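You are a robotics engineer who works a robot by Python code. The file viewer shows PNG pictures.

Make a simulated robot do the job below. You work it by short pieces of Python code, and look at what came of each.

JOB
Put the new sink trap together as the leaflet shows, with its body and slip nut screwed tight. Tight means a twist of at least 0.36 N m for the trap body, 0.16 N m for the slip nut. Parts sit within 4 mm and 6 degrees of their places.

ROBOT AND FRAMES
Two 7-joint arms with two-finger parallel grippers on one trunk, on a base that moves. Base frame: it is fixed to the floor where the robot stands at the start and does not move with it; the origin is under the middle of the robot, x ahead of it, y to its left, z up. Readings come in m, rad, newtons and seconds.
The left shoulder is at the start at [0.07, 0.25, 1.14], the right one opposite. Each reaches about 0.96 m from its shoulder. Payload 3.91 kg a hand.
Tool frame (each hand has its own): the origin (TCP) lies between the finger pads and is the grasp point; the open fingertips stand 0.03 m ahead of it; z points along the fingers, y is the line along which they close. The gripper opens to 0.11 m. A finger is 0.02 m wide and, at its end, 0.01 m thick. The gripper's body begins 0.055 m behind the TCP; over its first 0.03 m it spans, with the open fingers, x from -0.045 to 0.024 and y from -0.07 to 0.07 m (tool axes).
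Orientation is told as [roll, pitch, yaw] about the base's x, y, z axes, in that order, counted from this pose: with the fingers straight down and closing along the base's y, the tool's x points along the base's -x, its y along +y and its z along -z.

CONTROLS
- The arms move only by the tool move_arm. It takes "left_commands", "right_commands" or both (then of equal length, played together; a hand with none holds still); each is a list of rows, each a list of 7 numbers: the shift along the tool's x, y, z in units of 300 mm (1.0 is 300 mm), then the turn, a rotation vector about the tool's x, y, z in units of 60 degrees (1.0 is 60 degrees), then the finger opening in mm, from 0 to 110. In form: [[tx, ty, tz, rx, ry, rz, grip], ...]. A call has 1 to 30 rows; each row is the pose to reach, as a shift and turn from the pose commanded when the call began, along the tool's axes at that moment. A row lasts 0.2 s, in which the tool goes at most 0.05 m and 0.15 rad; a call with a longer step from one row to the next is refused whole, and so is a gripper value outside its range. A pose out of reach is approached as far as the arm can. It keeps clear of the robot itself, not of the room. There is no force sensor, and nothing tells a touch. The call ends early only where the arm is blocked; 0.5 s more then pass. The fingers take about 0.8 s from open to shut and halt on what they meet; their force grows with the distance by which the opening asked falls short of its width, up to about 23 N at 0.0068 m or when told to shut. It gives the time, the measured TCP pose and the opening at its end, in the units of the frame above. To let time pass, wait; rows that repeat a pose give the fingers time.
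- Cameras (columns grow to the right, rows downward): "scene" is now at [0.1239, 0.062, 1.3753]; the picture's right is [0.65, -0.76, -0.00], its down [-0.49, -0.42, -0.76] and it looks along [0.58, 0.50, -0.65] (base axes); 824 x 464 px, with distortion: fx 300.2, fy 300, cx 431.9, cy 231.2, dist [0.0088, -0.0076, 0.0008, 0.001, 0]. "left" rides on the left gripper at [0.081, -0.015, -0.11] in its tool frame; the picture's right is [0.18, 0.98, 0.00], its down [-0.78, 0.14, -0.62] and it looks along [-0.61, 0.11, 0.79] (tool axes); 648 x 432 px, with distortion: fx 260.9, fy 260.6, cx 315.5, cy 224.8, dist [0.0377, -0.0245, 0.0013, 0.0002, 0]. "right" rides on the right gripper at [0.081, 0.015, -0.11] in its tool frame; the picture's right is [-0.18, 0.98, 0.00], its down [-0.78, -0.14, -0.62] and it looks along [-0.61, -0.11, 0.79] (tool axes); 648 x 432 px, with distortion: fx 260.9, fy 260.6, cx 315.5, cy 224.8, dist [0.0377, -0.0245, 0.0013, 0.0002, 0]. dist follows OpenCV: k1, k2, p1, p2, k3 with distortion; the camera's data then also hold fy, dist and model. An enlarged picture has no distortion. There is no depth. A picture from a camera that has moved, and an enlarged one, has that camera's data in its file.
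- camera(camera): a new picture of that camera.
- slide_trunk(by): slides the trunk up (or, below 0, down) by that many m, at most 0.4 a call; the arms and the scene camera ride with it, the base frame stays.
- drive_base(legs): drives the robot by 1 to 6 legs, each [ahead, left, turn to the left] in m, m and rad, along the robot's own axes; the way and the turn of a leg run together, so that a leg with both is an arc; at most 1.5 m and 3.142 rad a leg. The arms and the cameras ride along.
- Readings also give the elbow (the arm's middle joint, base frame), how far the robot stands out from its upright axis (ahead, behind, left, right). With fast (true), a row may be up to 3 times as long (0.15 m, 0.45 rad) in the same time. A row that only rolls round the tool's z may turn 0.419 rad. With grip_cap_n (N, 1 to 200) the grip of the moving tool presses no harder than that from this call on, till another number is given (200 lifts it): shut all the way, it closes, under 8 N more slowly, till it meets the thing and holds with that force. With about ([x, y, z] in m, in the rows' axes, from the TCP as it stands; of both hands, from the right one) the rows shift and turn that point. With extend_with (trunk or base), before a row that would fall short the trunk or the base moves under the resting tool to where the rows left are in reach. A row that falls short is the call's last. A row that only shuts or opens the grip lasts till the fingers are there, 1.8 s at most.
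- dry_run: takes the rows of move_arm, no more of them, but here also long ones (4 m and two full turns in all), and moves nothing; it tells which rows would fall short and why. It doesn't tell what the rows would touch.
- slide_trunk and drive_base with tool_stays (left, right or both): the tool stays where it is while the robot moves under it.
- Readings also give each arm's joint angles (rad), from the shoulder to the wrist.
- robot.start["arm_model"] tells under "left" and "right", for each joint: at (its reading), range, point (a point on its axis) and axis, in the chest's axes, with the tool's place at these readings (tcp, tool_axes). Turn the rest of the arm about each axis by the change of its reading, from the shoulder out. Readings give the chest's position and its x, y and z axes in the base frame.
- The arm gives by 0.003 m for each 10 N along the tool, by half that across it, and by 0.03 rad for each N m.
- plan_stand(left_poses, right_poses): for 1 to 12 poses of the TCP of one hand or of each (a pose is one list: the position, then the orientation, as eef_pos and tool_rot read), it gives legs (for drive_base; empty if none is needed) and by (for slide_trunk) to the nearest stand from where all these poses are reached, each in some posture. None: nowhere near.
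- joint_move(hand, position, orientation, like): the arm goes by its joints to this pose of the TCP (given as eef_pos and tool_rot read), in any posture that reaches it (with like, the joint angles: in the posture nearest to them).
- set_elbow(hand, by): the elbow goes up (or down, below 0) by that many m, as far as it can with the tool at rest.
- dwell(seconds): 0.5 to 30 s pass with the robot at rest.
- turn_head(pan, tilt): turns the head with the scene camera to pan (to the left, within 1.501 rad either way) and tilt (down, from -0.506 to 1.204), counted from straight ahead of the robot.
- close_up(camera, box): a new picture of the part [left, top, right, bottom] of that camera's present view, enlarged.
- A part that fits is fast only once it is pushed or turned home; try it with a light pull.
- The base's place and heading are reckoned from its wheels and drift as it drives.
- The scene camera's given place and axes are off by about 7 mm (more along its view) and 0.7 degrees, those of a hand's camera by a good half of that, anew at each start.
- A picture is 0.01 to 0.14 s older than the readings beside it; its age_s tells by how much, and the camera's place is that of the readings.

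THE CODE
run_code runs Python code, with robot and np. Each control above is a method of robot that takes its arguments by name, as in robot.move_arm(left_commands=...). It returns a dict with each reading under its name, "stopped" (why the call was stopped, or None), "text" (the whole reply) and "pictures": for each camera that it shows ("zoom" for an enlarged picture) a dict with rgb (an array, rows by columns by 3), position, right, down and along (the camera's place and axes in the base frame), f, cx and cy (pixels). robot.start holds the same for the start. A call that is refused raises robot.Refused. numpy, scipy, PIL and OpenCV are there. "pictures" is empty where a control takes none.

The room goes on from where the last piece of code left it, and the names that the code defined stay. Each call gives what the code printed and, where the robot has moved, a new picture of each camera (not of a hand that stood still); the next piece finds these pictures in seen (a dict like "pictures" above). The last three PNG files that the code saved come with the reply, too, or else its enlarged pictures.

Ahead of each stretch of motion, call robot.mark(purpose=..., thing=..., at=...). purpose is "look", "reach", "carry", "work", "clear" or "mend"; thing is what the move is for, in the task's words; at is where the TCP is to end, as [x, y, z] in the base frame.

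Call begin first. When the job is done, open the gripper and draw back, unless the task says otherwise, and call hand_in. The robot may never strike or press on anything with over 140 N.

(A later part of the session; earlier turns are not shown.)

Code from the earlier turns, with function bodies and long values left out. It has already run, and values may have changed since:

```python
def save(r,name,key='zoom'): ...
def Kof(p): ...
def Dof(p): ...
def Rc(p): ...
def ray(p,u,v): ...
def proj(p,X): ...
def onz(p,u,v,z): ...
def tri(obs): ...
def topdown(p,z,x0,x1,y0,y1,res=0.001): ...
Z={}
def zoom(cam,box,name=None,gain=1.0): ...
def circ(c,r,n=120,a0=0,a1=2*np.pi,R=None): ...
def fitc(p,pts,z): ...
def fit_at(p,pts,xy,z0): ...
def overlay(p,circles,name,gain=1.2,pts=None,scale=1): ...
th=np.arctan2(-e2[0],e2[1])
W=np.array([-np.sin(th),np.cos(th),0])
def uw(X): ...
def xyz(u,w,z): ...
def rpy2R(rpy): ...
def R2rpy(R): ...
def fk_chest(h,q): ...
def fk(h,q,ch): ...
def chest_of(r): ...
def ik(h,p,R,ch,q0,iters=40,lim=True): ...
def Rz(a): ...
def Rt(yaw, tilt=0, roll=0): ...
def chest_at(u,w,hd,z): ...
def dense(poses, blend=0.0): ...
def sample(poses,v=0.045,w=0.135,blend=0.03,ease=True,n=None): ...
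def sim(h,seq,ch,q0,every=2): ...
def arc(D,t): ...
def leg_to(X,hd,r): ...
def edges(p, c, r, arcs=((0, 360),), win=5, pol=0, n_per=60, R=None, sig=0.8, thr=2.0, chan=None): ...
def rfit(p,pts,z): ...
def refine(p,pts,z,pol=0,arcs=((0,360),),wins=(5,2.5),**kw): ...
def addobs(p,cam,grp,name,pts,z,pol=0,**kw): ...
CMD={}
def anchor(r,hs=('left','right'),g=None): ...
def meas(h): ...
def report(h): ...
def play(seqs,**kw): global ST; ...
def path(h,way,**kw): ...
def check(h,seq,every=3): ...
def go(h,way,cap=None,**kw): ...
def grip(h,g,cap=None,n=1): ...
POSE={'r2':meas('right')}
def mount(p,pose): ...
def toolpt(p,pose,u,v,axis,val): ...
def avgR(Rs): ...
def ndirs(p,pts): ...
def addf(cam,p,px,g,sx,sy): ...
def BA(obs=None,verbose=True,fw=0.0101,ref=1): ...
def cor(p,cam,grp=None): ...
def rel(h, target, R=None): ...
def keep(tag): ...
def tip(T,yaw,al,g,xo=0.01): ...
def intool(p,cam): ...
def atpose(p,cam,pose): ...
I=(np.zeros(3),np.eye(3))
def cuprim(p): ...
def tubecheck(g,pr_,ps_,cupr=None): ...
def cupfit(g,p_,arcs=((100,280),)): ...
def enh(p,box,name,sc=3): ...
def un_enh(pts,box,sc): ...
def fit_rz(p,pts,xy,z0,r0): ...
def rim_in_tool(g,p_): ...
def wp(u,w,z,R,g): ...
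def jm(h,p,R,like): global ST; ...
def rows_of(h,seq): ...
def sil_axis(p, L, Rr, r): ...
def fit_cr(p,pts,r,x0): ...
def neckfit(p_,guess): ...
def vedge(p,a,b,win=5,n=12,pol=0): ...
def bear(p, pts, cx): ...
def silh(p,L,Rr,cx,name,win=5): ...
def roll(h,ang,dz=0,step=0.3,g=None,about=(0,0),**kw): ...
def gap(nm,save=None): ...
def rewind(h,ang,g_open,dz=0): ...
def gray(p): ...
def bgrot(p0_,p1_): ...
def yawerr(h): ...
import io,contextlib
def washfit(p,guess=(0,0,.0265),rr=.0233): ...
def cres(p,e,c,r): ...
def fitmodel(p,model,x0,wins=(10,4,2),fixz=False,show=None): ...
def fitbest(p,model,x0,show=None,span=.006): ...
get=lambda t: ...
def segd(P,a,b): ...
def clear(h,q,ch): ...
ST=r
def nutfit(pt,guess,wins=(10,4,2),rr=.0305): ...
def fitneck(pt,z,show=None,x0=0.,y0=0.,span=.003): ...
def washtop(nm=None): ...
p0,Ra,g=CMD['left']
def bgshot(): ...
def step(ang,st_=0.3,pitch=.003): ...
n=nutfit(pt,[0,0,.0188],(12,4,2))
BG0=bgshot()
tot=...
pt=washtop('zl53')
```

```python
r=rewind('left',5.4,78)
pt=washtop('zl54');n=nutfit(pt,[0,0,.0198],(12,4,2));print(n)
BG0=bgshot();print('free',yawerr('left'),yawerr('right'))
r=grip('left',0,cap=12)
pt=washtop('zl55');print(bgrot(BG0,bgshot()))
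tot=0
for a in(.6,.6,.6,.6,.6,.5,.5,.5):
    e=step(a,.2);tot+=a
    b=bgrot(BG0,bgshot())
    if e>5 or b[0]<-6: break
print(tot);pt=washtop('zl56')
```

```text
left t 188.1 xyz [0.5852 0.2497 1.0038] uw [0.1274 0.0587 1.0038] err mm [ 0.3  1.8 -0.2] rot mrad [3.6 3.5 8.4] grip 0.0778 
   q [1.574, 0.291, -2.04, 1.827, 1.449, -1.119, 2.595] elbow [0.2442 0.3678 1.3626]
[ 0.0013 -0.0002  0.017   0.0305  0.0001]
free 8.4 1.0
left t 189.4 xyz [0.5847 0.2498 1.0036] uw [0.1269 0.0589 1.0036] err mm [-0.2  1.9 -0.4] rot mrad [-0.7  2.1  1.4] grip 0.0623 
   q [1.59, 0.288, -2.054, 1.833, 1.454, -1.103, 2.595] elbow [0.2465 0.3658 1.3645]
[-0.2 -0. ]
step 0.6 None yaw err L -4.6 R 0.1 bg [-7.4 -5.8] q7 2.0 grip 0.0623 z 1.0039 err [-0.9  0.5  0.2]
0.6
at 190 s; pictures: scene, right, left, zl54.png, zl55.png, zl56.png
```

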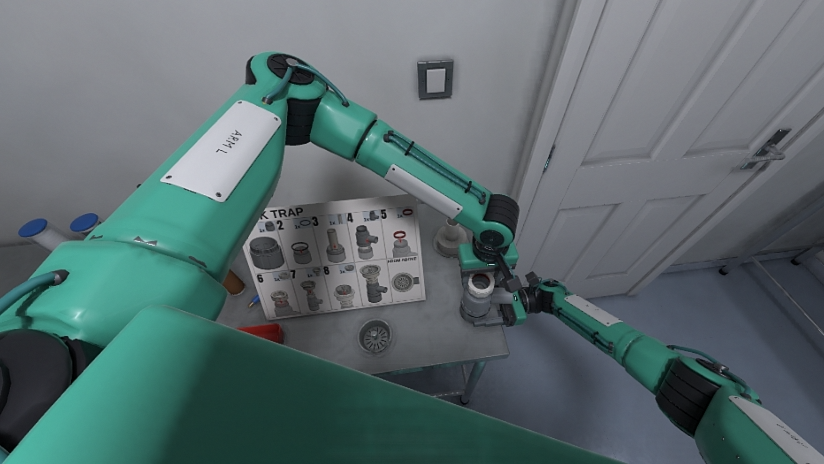

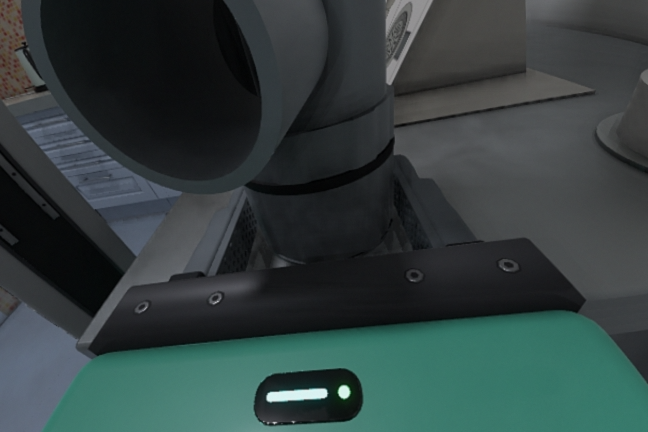

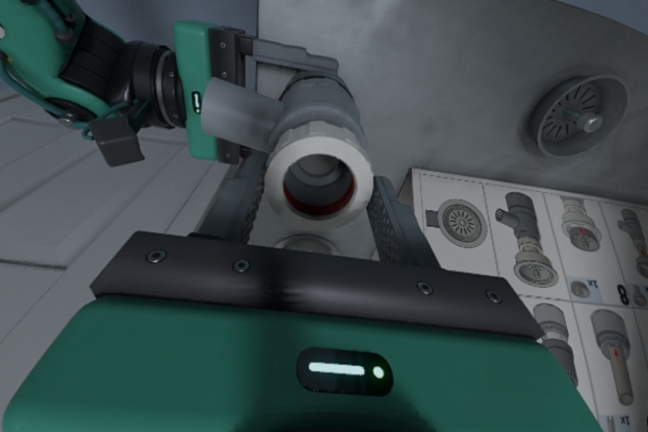

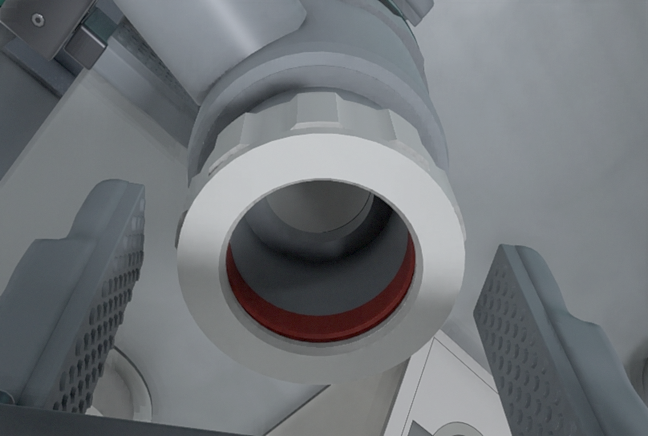

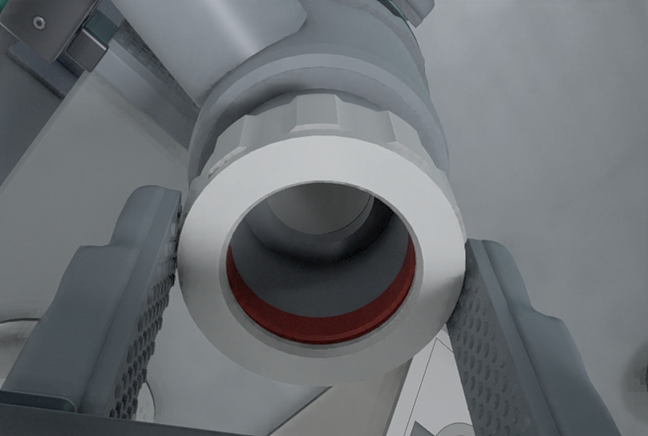

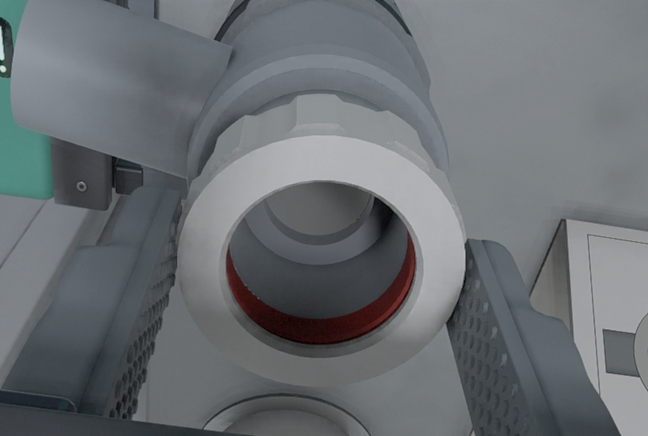

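```python
for a in(.6,.6,.6,.5,.5,.5,.5,.5,.4):
    e=step(a,.2);tot+=a
    if e>3.5: break
print(tot);pt=washtop('zl57')
```

```text
step 0.6 None yaw err L -2.6 R -4.0 bg [-8.7 -6.2] q7 1.4 grip 0.0623 z 1.0033 err [-1.3  0.3 -0.1]
step 0.6 None yaw err L 0.4 R -2.0 bg [-7.7 -3.5] q7 0.805 grip 0.0623 z 1.0031 err [-1.3  0.3 -0.1]
step 0.6 None yaw err L 3.4 R -4.0 bg [-2.7  3.6] q7 0.208 grip 0.0623 z 1.0036 err [0.7 0.8 0.7]
step 0.5 None yaw err L 2.4 R -2.1 bg [0.2 7. ] q7 -0.29 grip 0.0623 z 1.0033 err [0.7 1.2 0.7]
step 0.5 None yaw err L 4.4 R -11.1 bg [-10.6   9.5] q7 -0.791 grip 0.0625 z 1.0013 err [-0.1  1.2 -1.1]
3.4
at 196 s; pictures: scene, right, left, zl57.png
```

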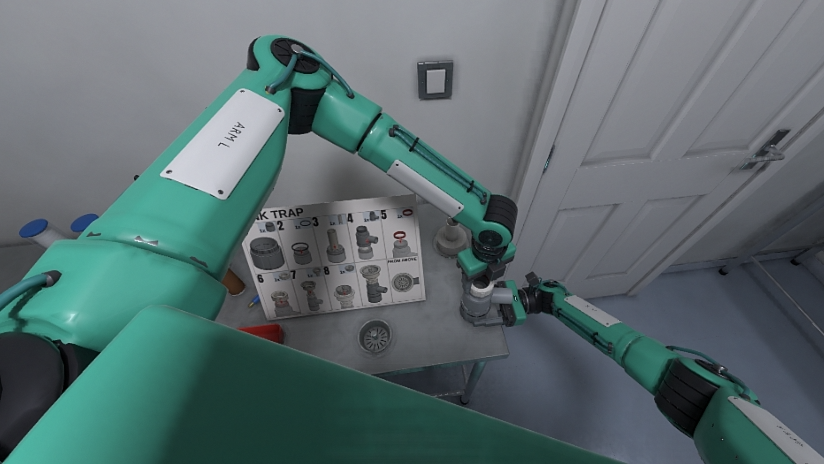

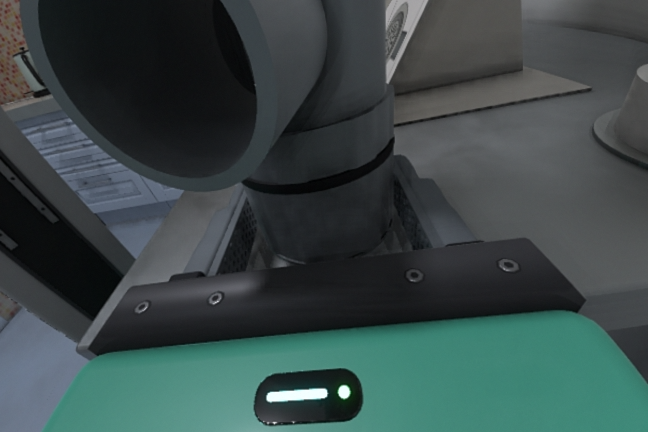

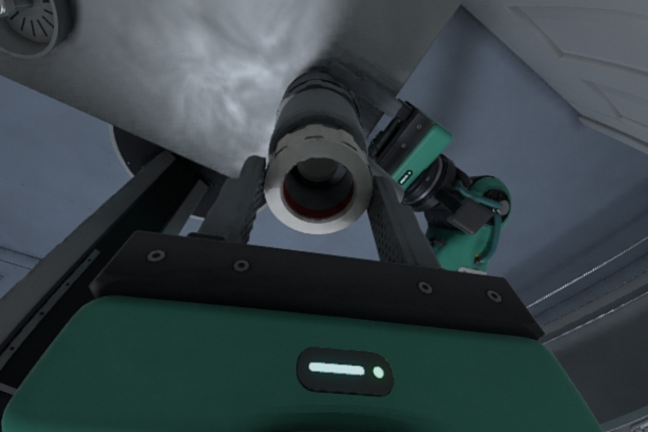

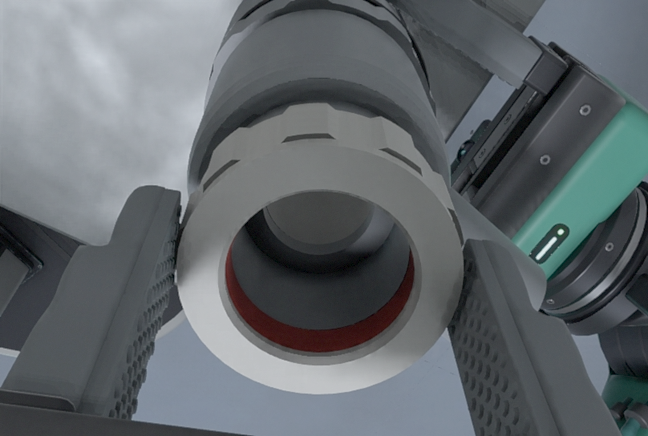

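```python
for a in(.15,.15):
    e=step(a,.075);tot+=a
    if e>8: break
print(tot);pt=washtop('zl58')
```

```text
step 0.15 None yaw err L 6.4 R -6.9 bg [-11.3  -0.9] q7 -0.934 grip 0.0617 z 1.0014 err [-0.3  1.6 -0.9]
step 0.15 None yaw err L 12.4 R -7.9 bg [-16.4   1.5] q7 -1.072 grip 0.0618 z 1.0029 err [-0.   0.5  0.6]
3.6999999999999997
at 197 s; pictures: scene, right, left, zl58.png
```

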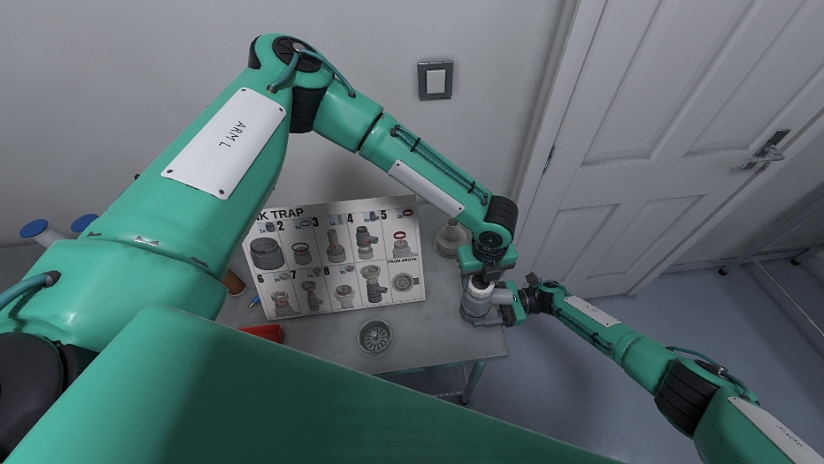

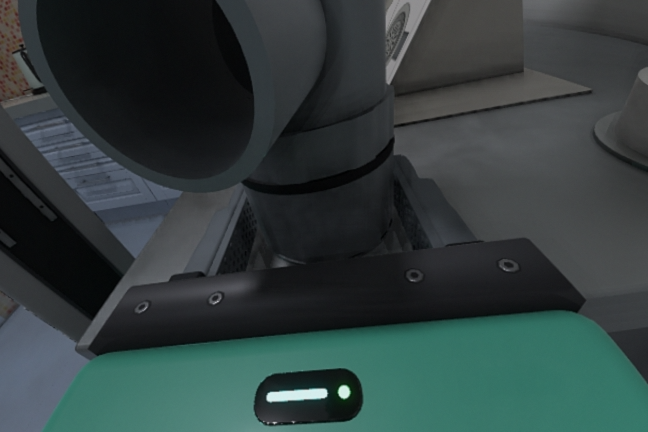

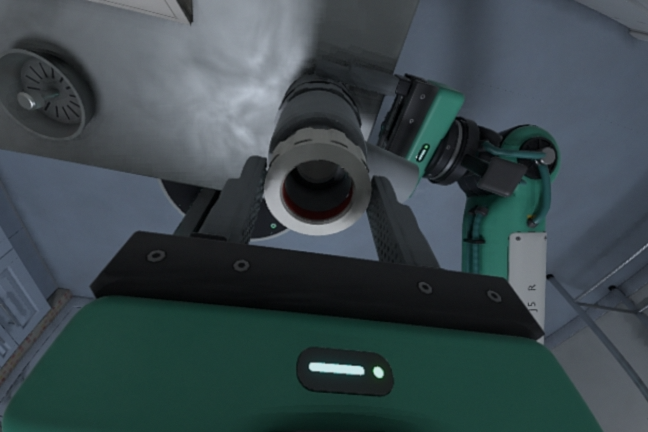

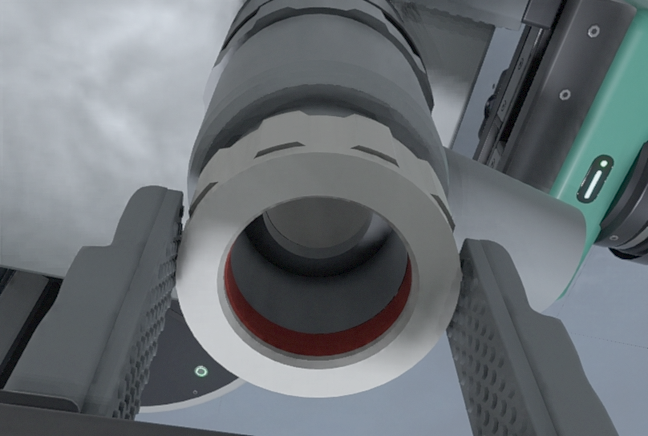

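```python
b0=bgshot();e0=yawerr('left'),yawerr('right')
robot.mark(purpose='clear',thing='slip nut',at=[.585,.249,1.06])
r=grip('left',80,cap=200)
print('before',e0,'after',yawerr('left'),yawerr('right'),'bg',bgrot(b0,bgshot()))
pt=washtop('zl59');n=nutfit(pt,[0,0,.0185],(12,4,2));print(n,meas('left')[0]+meas('left')[1]@n[:3])
NUTTOP=meas('left')[0]+meas('left')[1]@n[:3]
keep('l59')
WA=np.array([.808,.3106,.8547]);STR=np.array([.499,.498,.843])
print(uw(WA),uw(STR),np.degrees(R2rpy(CMD['left'][1])[2]-th))
p0,Ra,g=CMD['left']
seqL=path('left',[p0+[0,0,.045],(xyz(.11,.18,1.07),Rt(-130),65),([STR[0],STR[1],1.06],Rt(-90),45)],blend=.025)
check('left',seqL,4)
HD=60;RW=Rt(HD,87,180);ap=np.array([np.cos(th+np.radians(HD)),np.sin(th+np.radians(HD)),0])
p0,Ra,g=CMD['right'];CMr=CMD['right'];CMD['right']=(p0,Ra,102)
PRE=WA-0.10*ap;PRE[2]=1.0
seqR=path('right',[p0-0.062*W,(xyz(.19,-.08,.865),Rt(85,88,180),90),(xyz(.27,-.05,.96),Rt(70,87,180),75),(PRE,RW,72)],blend=.02,v=.04);CMD['right']=CMr
q=check('right',seqR,2)
```

```text
left t 197.8 xyz [0.5847 0.2488 1.0016] uw [0.1268 0.0579 1.0016] err mm [-0.2  0.9 -0.7] rot mrad [-0.4  2.  -0.6] grip 0.0794 
   q [1.658, 0.241, -2.15, 1.829, 1.504, -1.007, -1.093] elbow [0.2394 0.3503 1.3917]
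before (np.float64(12.4), np.float64(-7.9)) after -0.6 -0.0 bg [15.1 -1.6]
[-0.0001  0.0003  0.0184  0.0305  0.0001] [0.5846 0.2485 0.9832]
[0.3576 0.0779 0.8547] [0.0881 0.3186 0.843 ] -178.31832907667518
0 [0.127 0.058 1.034] q [ 1.7   0.26 -2.12  1.86  1.55 -1.04 -1.11] elbow [0.241 0.356 1.412] 
4 [0.116 0.135 1.062] q [ 1.79  0.44 -2.16  2.09  1.5  -1.04 -0.53] elbow [0.246 0.427 1.439] 
8 [0.103 0.225 1.067] q [ 1.83  0.66 -2.24  2.31  1.37 -1.06  0.03] elbow [0.239 0.516 1.441] 
12 [0.088 0.319 1.06 ] q [ 1.84  0.95 -2.35  2.47  1.21 -1.11  0.42] elbow [0.203 0.626 1.422] 
13 rows; every row is in reach
0 [0.127 0.013 0.842] q [ 0.72  0.28 -1.41  0.75 -0.48  1.43 -2.21] elbow [-0.163 -0.204  1.078] 
2 [ 0.156 -0.049  0.852] q [ 0.78  0.24 -1.39  0.52 -0.46  1.58 -2.23] elbow [-0.136 -0.197  1.093] 
4 [ 0.209 -0.073  0.887] q [ 0.85  0.2  -1.35  0.43 -0.42  1.56 -2.18] elbow [-0.112 -0.194  1.112] 
6 [ 0.255 -0.056  0.942] q [ 0.87  0.3  -1.31  0.74 -0.39  1.25 -2.04] elbow [-0.129 -0.23   1.124] 
8 [ 0.298 -0.02   0.989] q [ 0.88  0.33 -1.28  0.96 -0.38  0.92 -1.95] elbow [-0.133 -0.239  1.129] 
9 [ 0.308 -0.009  1.   ] q [ 0.88  0.32 -1.27  1.   -0.38  0.83 -1.93] elbow [-0.132 -0.238  1.129] 
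10 rows; every row is in reach
at 198 s; pictures: scene, right, left, zl59.png
```

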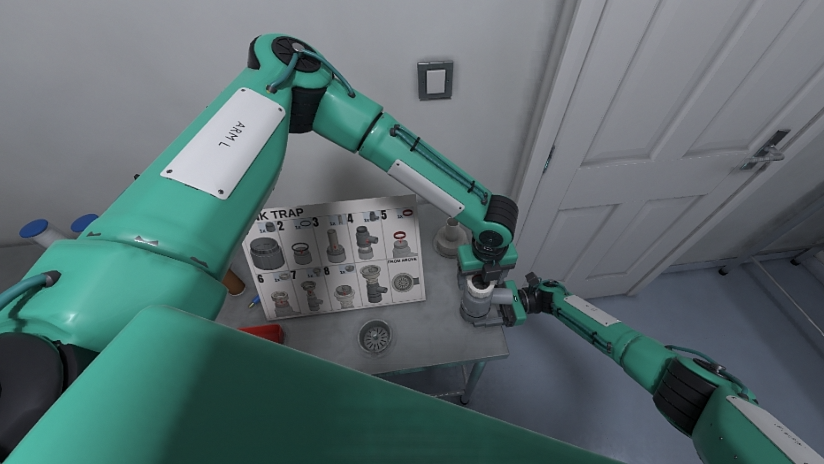

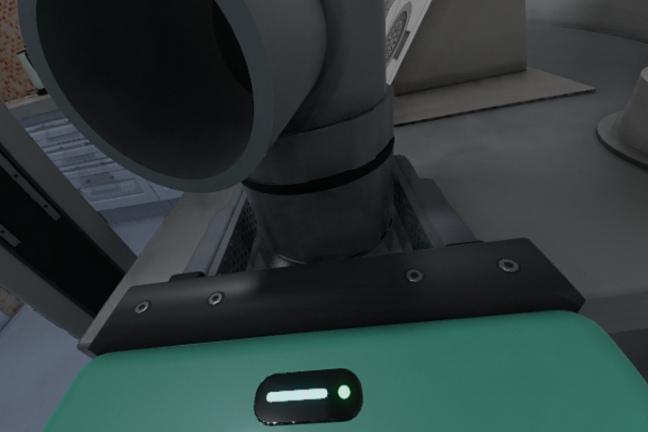

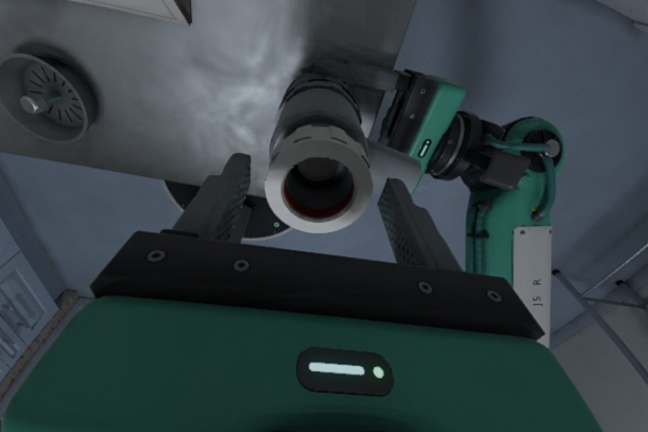

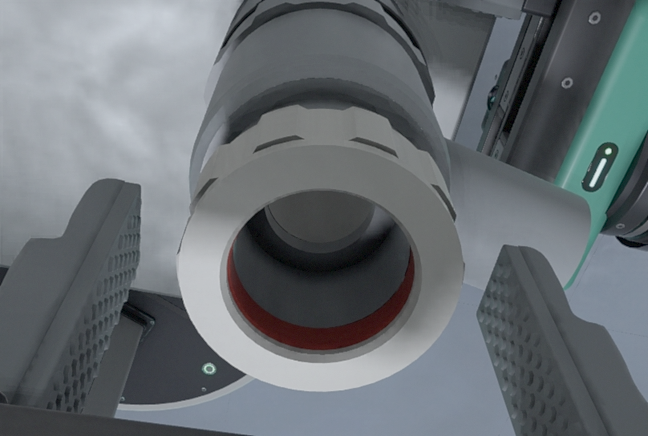

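```python
p0,Ra,g=CMD['left']
seqL=path('left',[p0+[0,0,.045],(xyz(.11,.18,1.065),Rt(-130),65),([STR[0],STR[1],1.05],Rt(-90),45)],blend=.025)
p0,Ra,g=CMD['right']
seqR=[(p0,Ra,90),(p0,Ra,102),(p0,Ra,102)]+seqR
robot.mark(purpose='reach',thing='waste outlet',at=[float(x) for x in (WA-0.014*ap+[0,0,.014])])
r=play({'left':seqL,'right':seqR},grip_cap_n=200)
if not r['stopped']:
    r=robot.slide_trunk(by=-0.122);ST=r;print(r['stopped'])
    for h in('left','right'):
        CMD[h]=(CMD[h][0]+[0,0,-.122],CMD[h][1],CMD[h][2]);report(h)
    print(ST['chest position'])
    keep('r60');POSE['r60']=meas('right');POSE['l60']=meas('left')
    zoom('right',[220,0,430,200],'z60',1.4);zoom('left',[255,60,385,190],'zl60',1.5)
```

```text
left t 201.9 xyz [0.501  0.5002 1.0494] uw [0.0904 0.3204 1.0494] err mm [ 2.   2.2 -0.6] rot mrad [-1.1  5.9 -1. ] grip 0.0454 
   q [1.66, 1.004, -2.18, 2.461, 1.169, -1.206, 0.382] elbow [0.1962 0.6444 1.3811]
right t 201.9 xyz [0.7739 0.2153 1.    ] uw [ 0.3067 -0.0096  1.    ] err mm [-0.8 -1.   0. ] rot mrad [-3.6 -3.2 -8.3] grip 0.0718 
   q [0.876, 0.337, -1.265, 1.025, -0.382, 0.826, -1.93] elbow [-0.1399 -0.2382  1.1295]
None
left t 204.1 xyz [0.4989 0.4999 0.9268] uw [0.0883 0.3205 0.9268] err mm [-0.1  1.9 -1.2] rot mrad [-1.1  5.9 -1. ] grip 0.0454 
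   q [1.663, 1.005, -2.18, 2.463, 1.173, -1.206, 0.38] elbow [0.1976 0.6447 1.2583]
right t 204.1 xyz [0.7753 0.213  0.88  ] uw [ 0.3076 -0.0121  0.88  ] err mm [ 0.6 -3.3  2. ] rot mrad [-2.7 -4.  -7.3] grip 0.0718 
   q [0.883, 0.34, -1.274, 1.028, -0.372, 0.822, -1.934] elbow [-0.1383 -0.2386  1.0094]
[0.1174, 0.3532, 1.2482]
at 204 s; pictures: scene, right, left, z60.png, zl60.png
```

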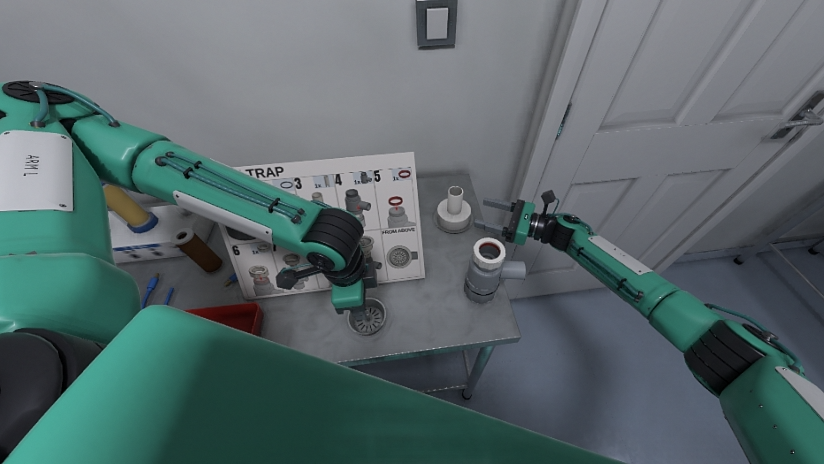

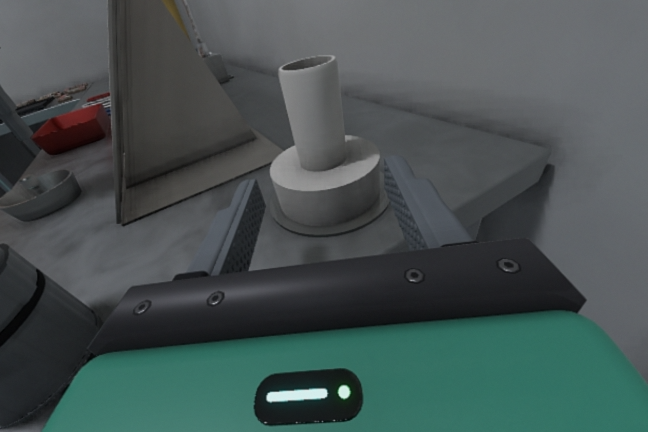

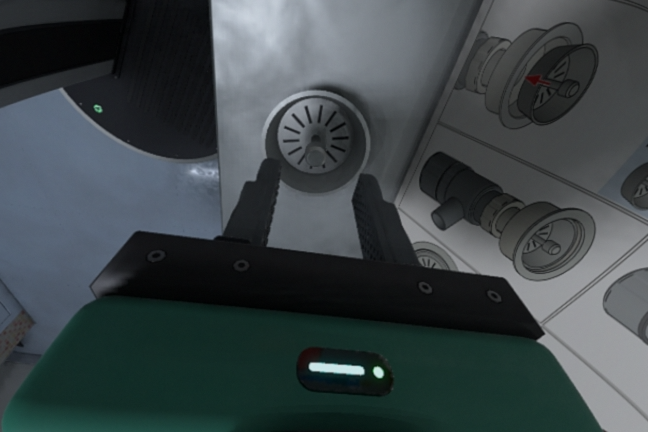

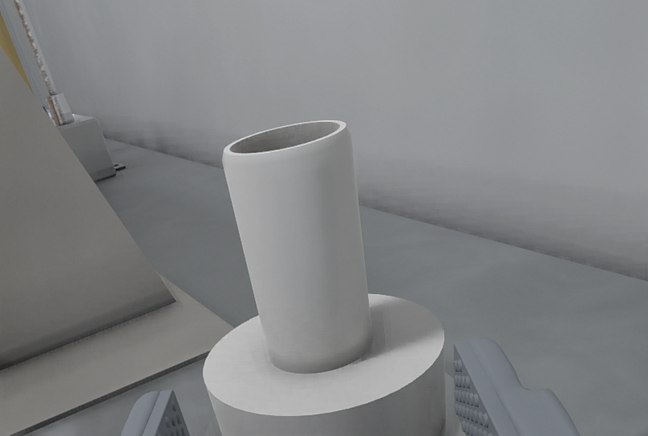

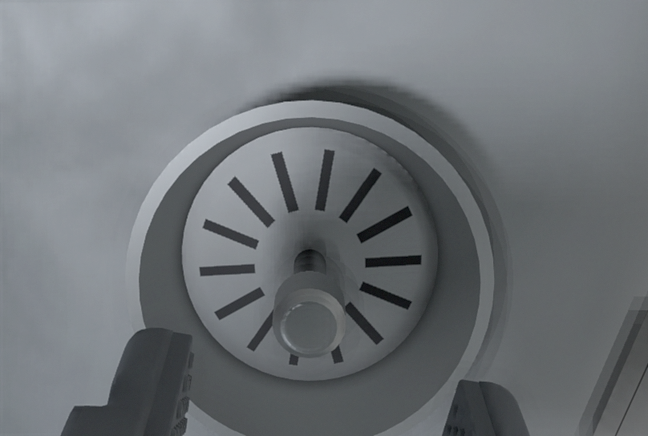

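```python
pr=atpose(Z['z60'],'right',POSE['r60'])
def fit_edges(p,pts,r,x0,arcs=((0,360),),pol=0):
    c,e=fit_cr(p,pts,r,x0)
    for w in(4,2):
        E=edges(p,c,r,arcs,w,pol,n_per=90);c,e=fit_cr(p,E,r,c)
    return c,e
cb,e=fit_edges(pr,[(203,372),(215,345),(255,318),(375,294),(420,305),(444,335),(425,378),(370,405),(300,416),(230,405)],.0459,WA);print('bowl',cb,e)
ct,e=fit_cr(pr,[(230,148),(260,132),(310,122),(338,127),(315,141),(270,152)],.0168,WA+[0,0,.07]);print('tip in',ct,e)
print('tail base',fit_rz(pr,[(271,360),(285,370),(310,374),(345,366),(368,350)],cb[:2],.855,.02))
pt=intool(Z['z2_f2'],'right')
for px in((222,98),(275,185),(330,262),(400,365),(440,425)):print('near edge',toolpt(pt,I,*px,1,.05))
for px in((216,272),(240,325),(270,378),(300,425)):print('far edge',toolpt(pt,I,*px,1,.05))
zoom('right',[370,145,480,255],'z60f',1.5);zoom('scene',[440,180,540,310],'z60s',1.2)
```

```text
bowl [0.8097 0.3084 0.8574] 0.14263469781107918
tip in [0.8096 0.3087 0.9269] 0.8735070497265924
tail base (array([0.8568, 0.0193]), np.float64(0.00044742412654644875))
near edge [0.0098 0.05   0.0299]
near edge [0.0087 0.05   0.0132]
near edge [ 0.0088  0.05   -0.001 ]
near edge [ 0.0086  0.05   -0.0159]
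near edge [ 0.0084  0.05   -0.0231]
far edge [-0.0094  0.05    0.0293]
far edge [-0.0106  0.05    0.0205]
far edge [-0.0105  0.05    0.0107]
far edge [-0.0099  0.05    0.0021]
at 204 s; pictures: z60f.png, z60s.png
```

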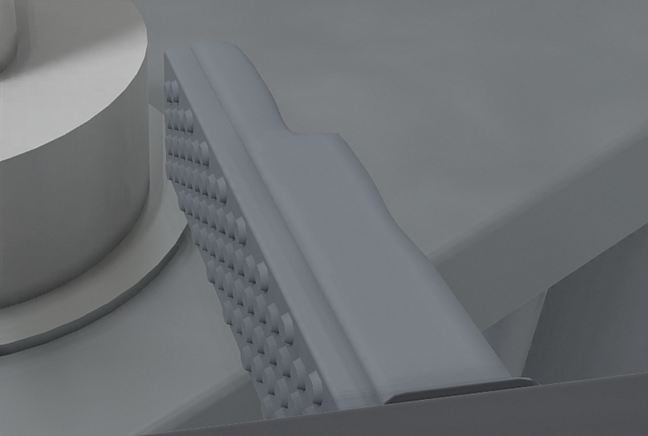

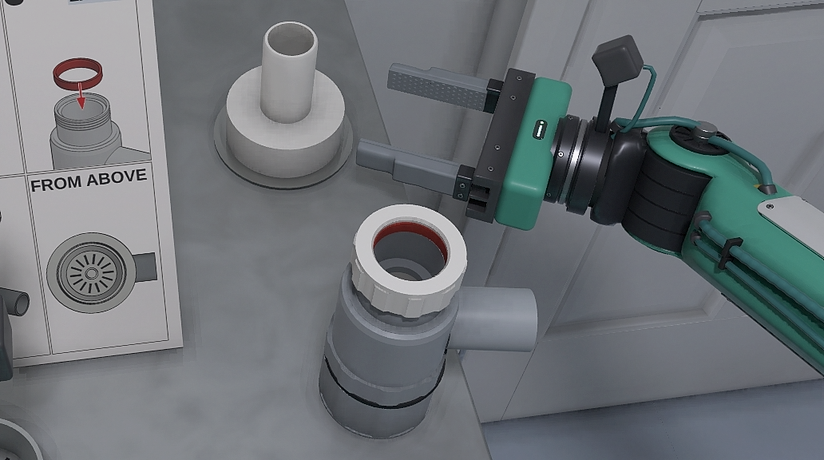

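```python
print(CMD)
r=robot.camera(camera='right')
r2=robot.camera(camera='scene')
from PIL import Image
Image.fromarray(r['pictures']['right']['rgb']).resize((1296,864)).save('r.png')
Image.fromarray(r2['pictures']['scene']['rgb']).resize((1648,928)).save('s.png')
```

```text
{'left': (array([0.499, 0.498, 0.928]), array([[-0.1828,  0.9832,  0.    ],
       [ 0.9832,  0.1828,  0.    ],
       [ 0.    ,  0.    , -1.    ]]), np.float64(45.0)), 'right': (array([0.7747, 0.2163, 0.878 ]), array([[ 0.0174,  0.9428,  0.3328],
       [ 0.0493, -0.3333,  0.9415],
       [ 0.9986,  0.    , -0.0523]]), np.float64(72.0))}
at 204 s; pictures: r.png, s.png
```

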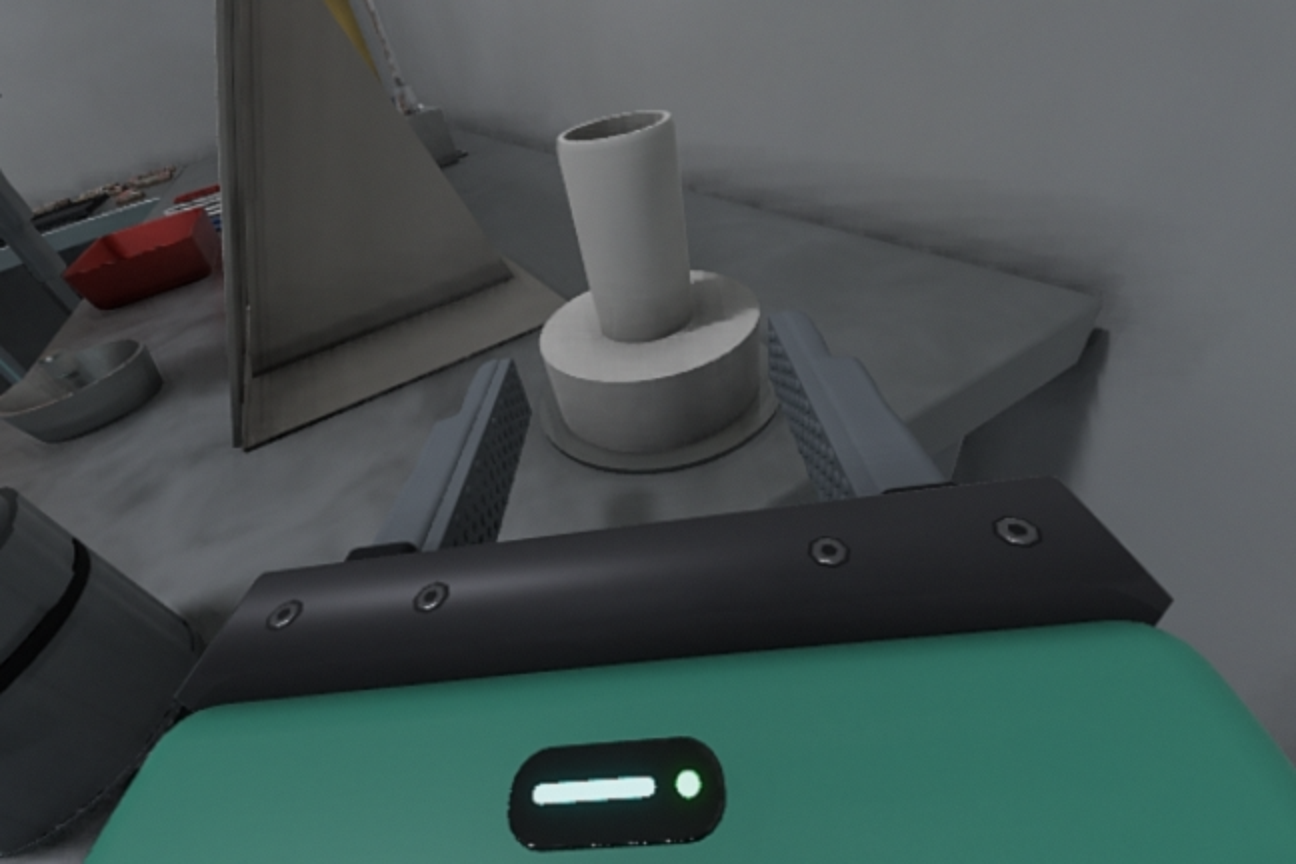

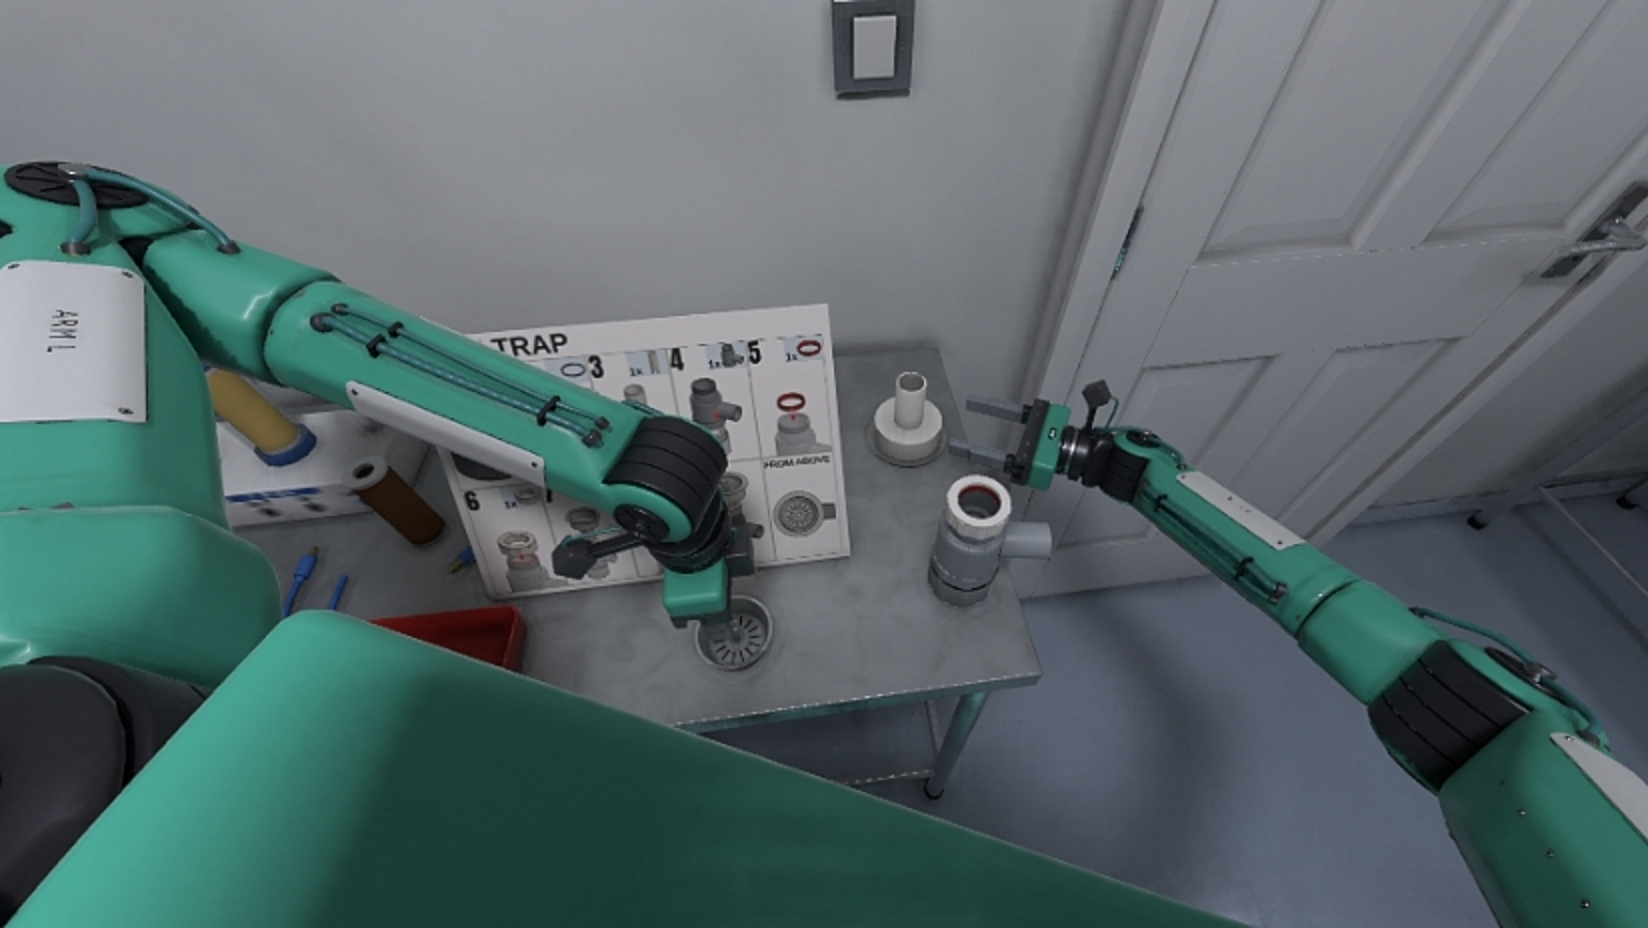

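```python
report('right')
p=zoom('right',[240,40,420,250],'zr73',1.2);POSE['r73']=meas('right')
print(p['rgb'].shape, WA, ap, NUTTOP, STR)
```

```text
right t 204.1 xyz [0.7753 0.213  0.88  ] uw [ 0.3076 -0.0121  0.88  ] err mm [ 0.6 -3.3  2. ] rot mrad [-2.7 -4.  -7.3] grip 0.0718 
   q [0.883, 0.34, -1.274, 1.028, -0.372, 0.822, -1.934] elbow [-0.1383 -0.2386  1.0094]
(436, 648, 3) [0.808  0.3106 0.8547] [0.3333 0.9428 0.    ] [0.5846 0.2485 0.9832] [0.499 0.498 0.843]
at 204 s; pictures: zr73.png
```

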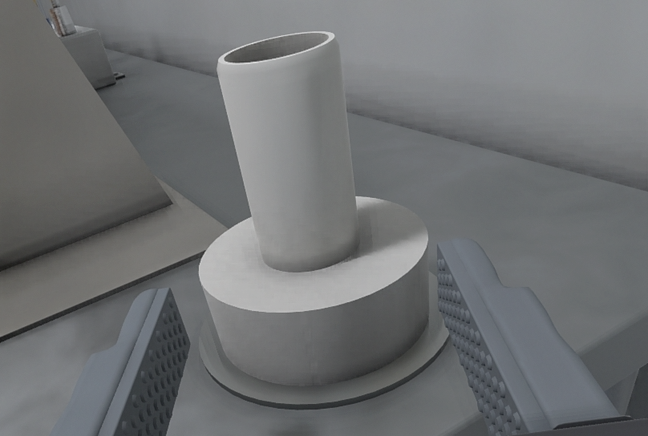

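```python
pt=atpose(Z['zr73'],'right',POSE['r73'])
WR=np.array([0.8097,0.3085,0.857])
c,e=refine(pt,[*WR,.0459],0.857,0,wins=(6,3),arcs=((170,340),(-20,20),(120,170)))
print('bowl',c)
overlay(pt,[c[:4],[*c[:3],.020],[c[0],c[1],.927,.0168],[c[0],c[1],.8195,.056]],'o.png',scale=2)
t,R=meas('right');print('in tool',R.T@(c[:3]-t))
silh(pt,((222,85),(256,225)),((342,60),(356,215)),c,'tail')
print('fingers', [toolpt(pt,POSE['r73'],u,v,2,0.03) for u,v in((169,289),(189,345),(438,243),(438,300))])
```

```text
bowl [0.8099 0.3091 0.857  0.0461 0.    ]
in tool [-0.0175 -0.0002  0.1032]
tail offset to left mm 0.04  r 20.07  z 0.920..0.871 slope [0.002 0.008]
fingers [array([ 0.0093, -0.0364,  0.03  ]), array([-0.0095, -0.0365,  0.03  ]), array([0.0097, 0.0362, 0.03  ]), array([-0.0073,  0.0359,  0.03  ])]
at 204 s; pictures: o.png
```

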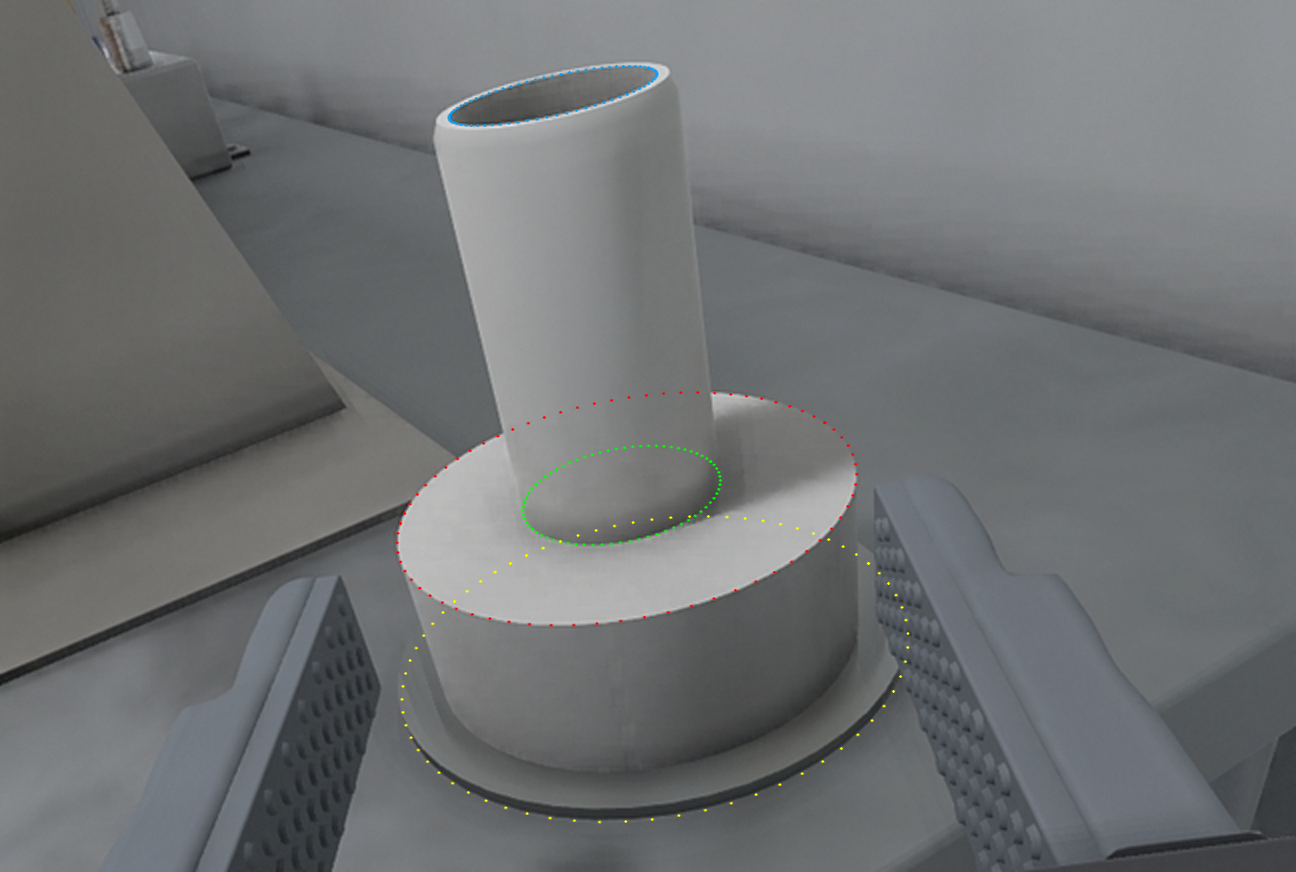

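```python
WR=c[:3].copy()
tg=WR-0.013*ap;tg[2]=0.8720
robot.mark(purpose='reach',thing='waste outlet',at=[float(x) for x in tg])
seq=path('right',[(rel('right',tg),RW,60)],v=0.03)
check('right',seq)
play({'right':seq})
p=zoom('right',[220,40,440,280],'zr74',1.2);POSE['r74']=meas('right')
print('target',tg)
```

```text
0 [0.317 0.008 0.876] q [ 0.89  0.28 -1.28  0.96 -0.37  0.83 -1.94] elbow [-0.121 -0.223  1.007] 
3 [0.353 0.068 0.87 ] q [ 0.91  0.11 -1.29  0.8  -0.38  0.82 -1.96] elbow [-0.083 -0.169  1.007] 
4 rows; every row is in reach
right t 205.8 xyz [0.8041 0.3003 0.8709] uw [0.3519 0.0684 0.8709] err mm [-0.8  0.2  0.9] rot mrad [-0.2  0.7 -3.4] grip 0.0602 
   q [0.899, 0.133, -1.271, 0.845, -0.403, 0.801, -1.946] elbow [-0.0878 -0.1725  1.0066]
target [0.8056 0.2968 0.872 ]
at 206 s; pictures: scene, right, zr74.png
```

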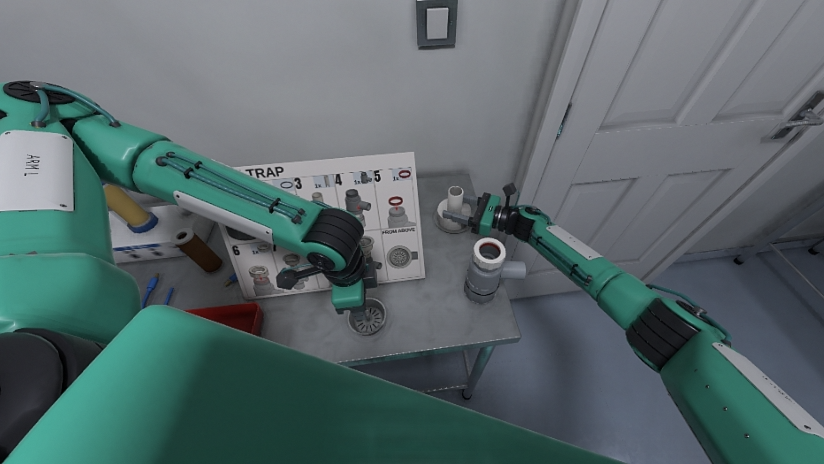

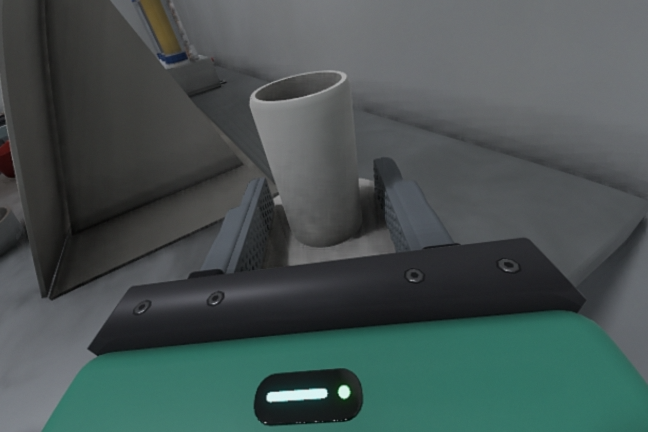

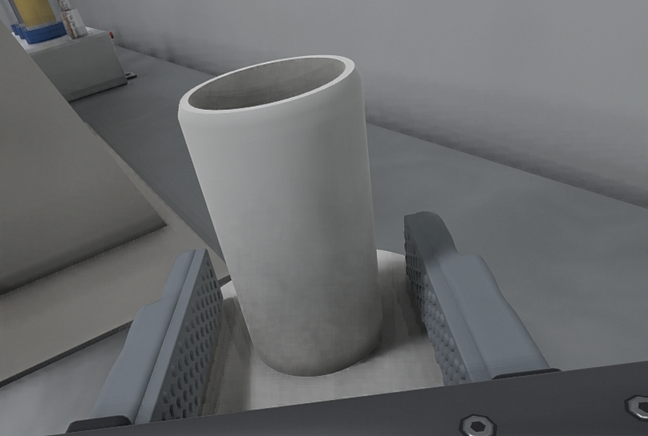

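```python
pt=atpose(Z['zr74'],'right',POSE['r74'])
c,e=refine(pt,[*WR[:2],.927,.0168],0.927,1,wins=(8,3))
t,R=meas('right');d=R.T@(c[:3]-t);print(c,'tool',d)
silh(pt,((184,135),(245,335)),((364,100),(379,320)),c,'tail')
p0,R0_,g0=CMD['right']
p1=p0+R0_[:,1]*d[1]
play({'right':[(p1,R0_,50),(p1,R0_,44),(p1,R0_,0)]},grip_cap_n=200)
p=zoom('right',[220,40,440,280],'zr75',1.2);POSE['r75']=meas('right')
pt=atpose(Z['zr75'],'right',POSE['r75'])
c,e=refine(pt,[*WR[:2],.927,.0168],0.927,1,wins=(8,3))
t,R=meas('right');d=R.T@(c[:3]-t);print(c,'tool',d)
```

```text
[0.8066 0.3062 0.927  0.016  0.0001] tool [0.0564 0.0003 0.0034]
tail offset to left mm 0.01  r 18.99  z 0.921..0.867 slope [-0.001  0.   ]
right t 207.3 xyz [0.8047 0.2987 0.8699] uw [0.3522 0.0668 0.8699] err mm [-0.6 -1.3 -0.1] rot mrad [-1.4  0.3 -2.4] grip 0.0395 
   q [0.899, 0.133, -1.271, 0.841, -0.405, 0.803, -1.946] elbow [-0.0865 -0.171   1.0065]
[0.8064 0.3022 0.927  0.0157 0.0001] tool [0.0572 0.0004 0.0008]
at 207 s; pictures: scene, right, zr75.png
```

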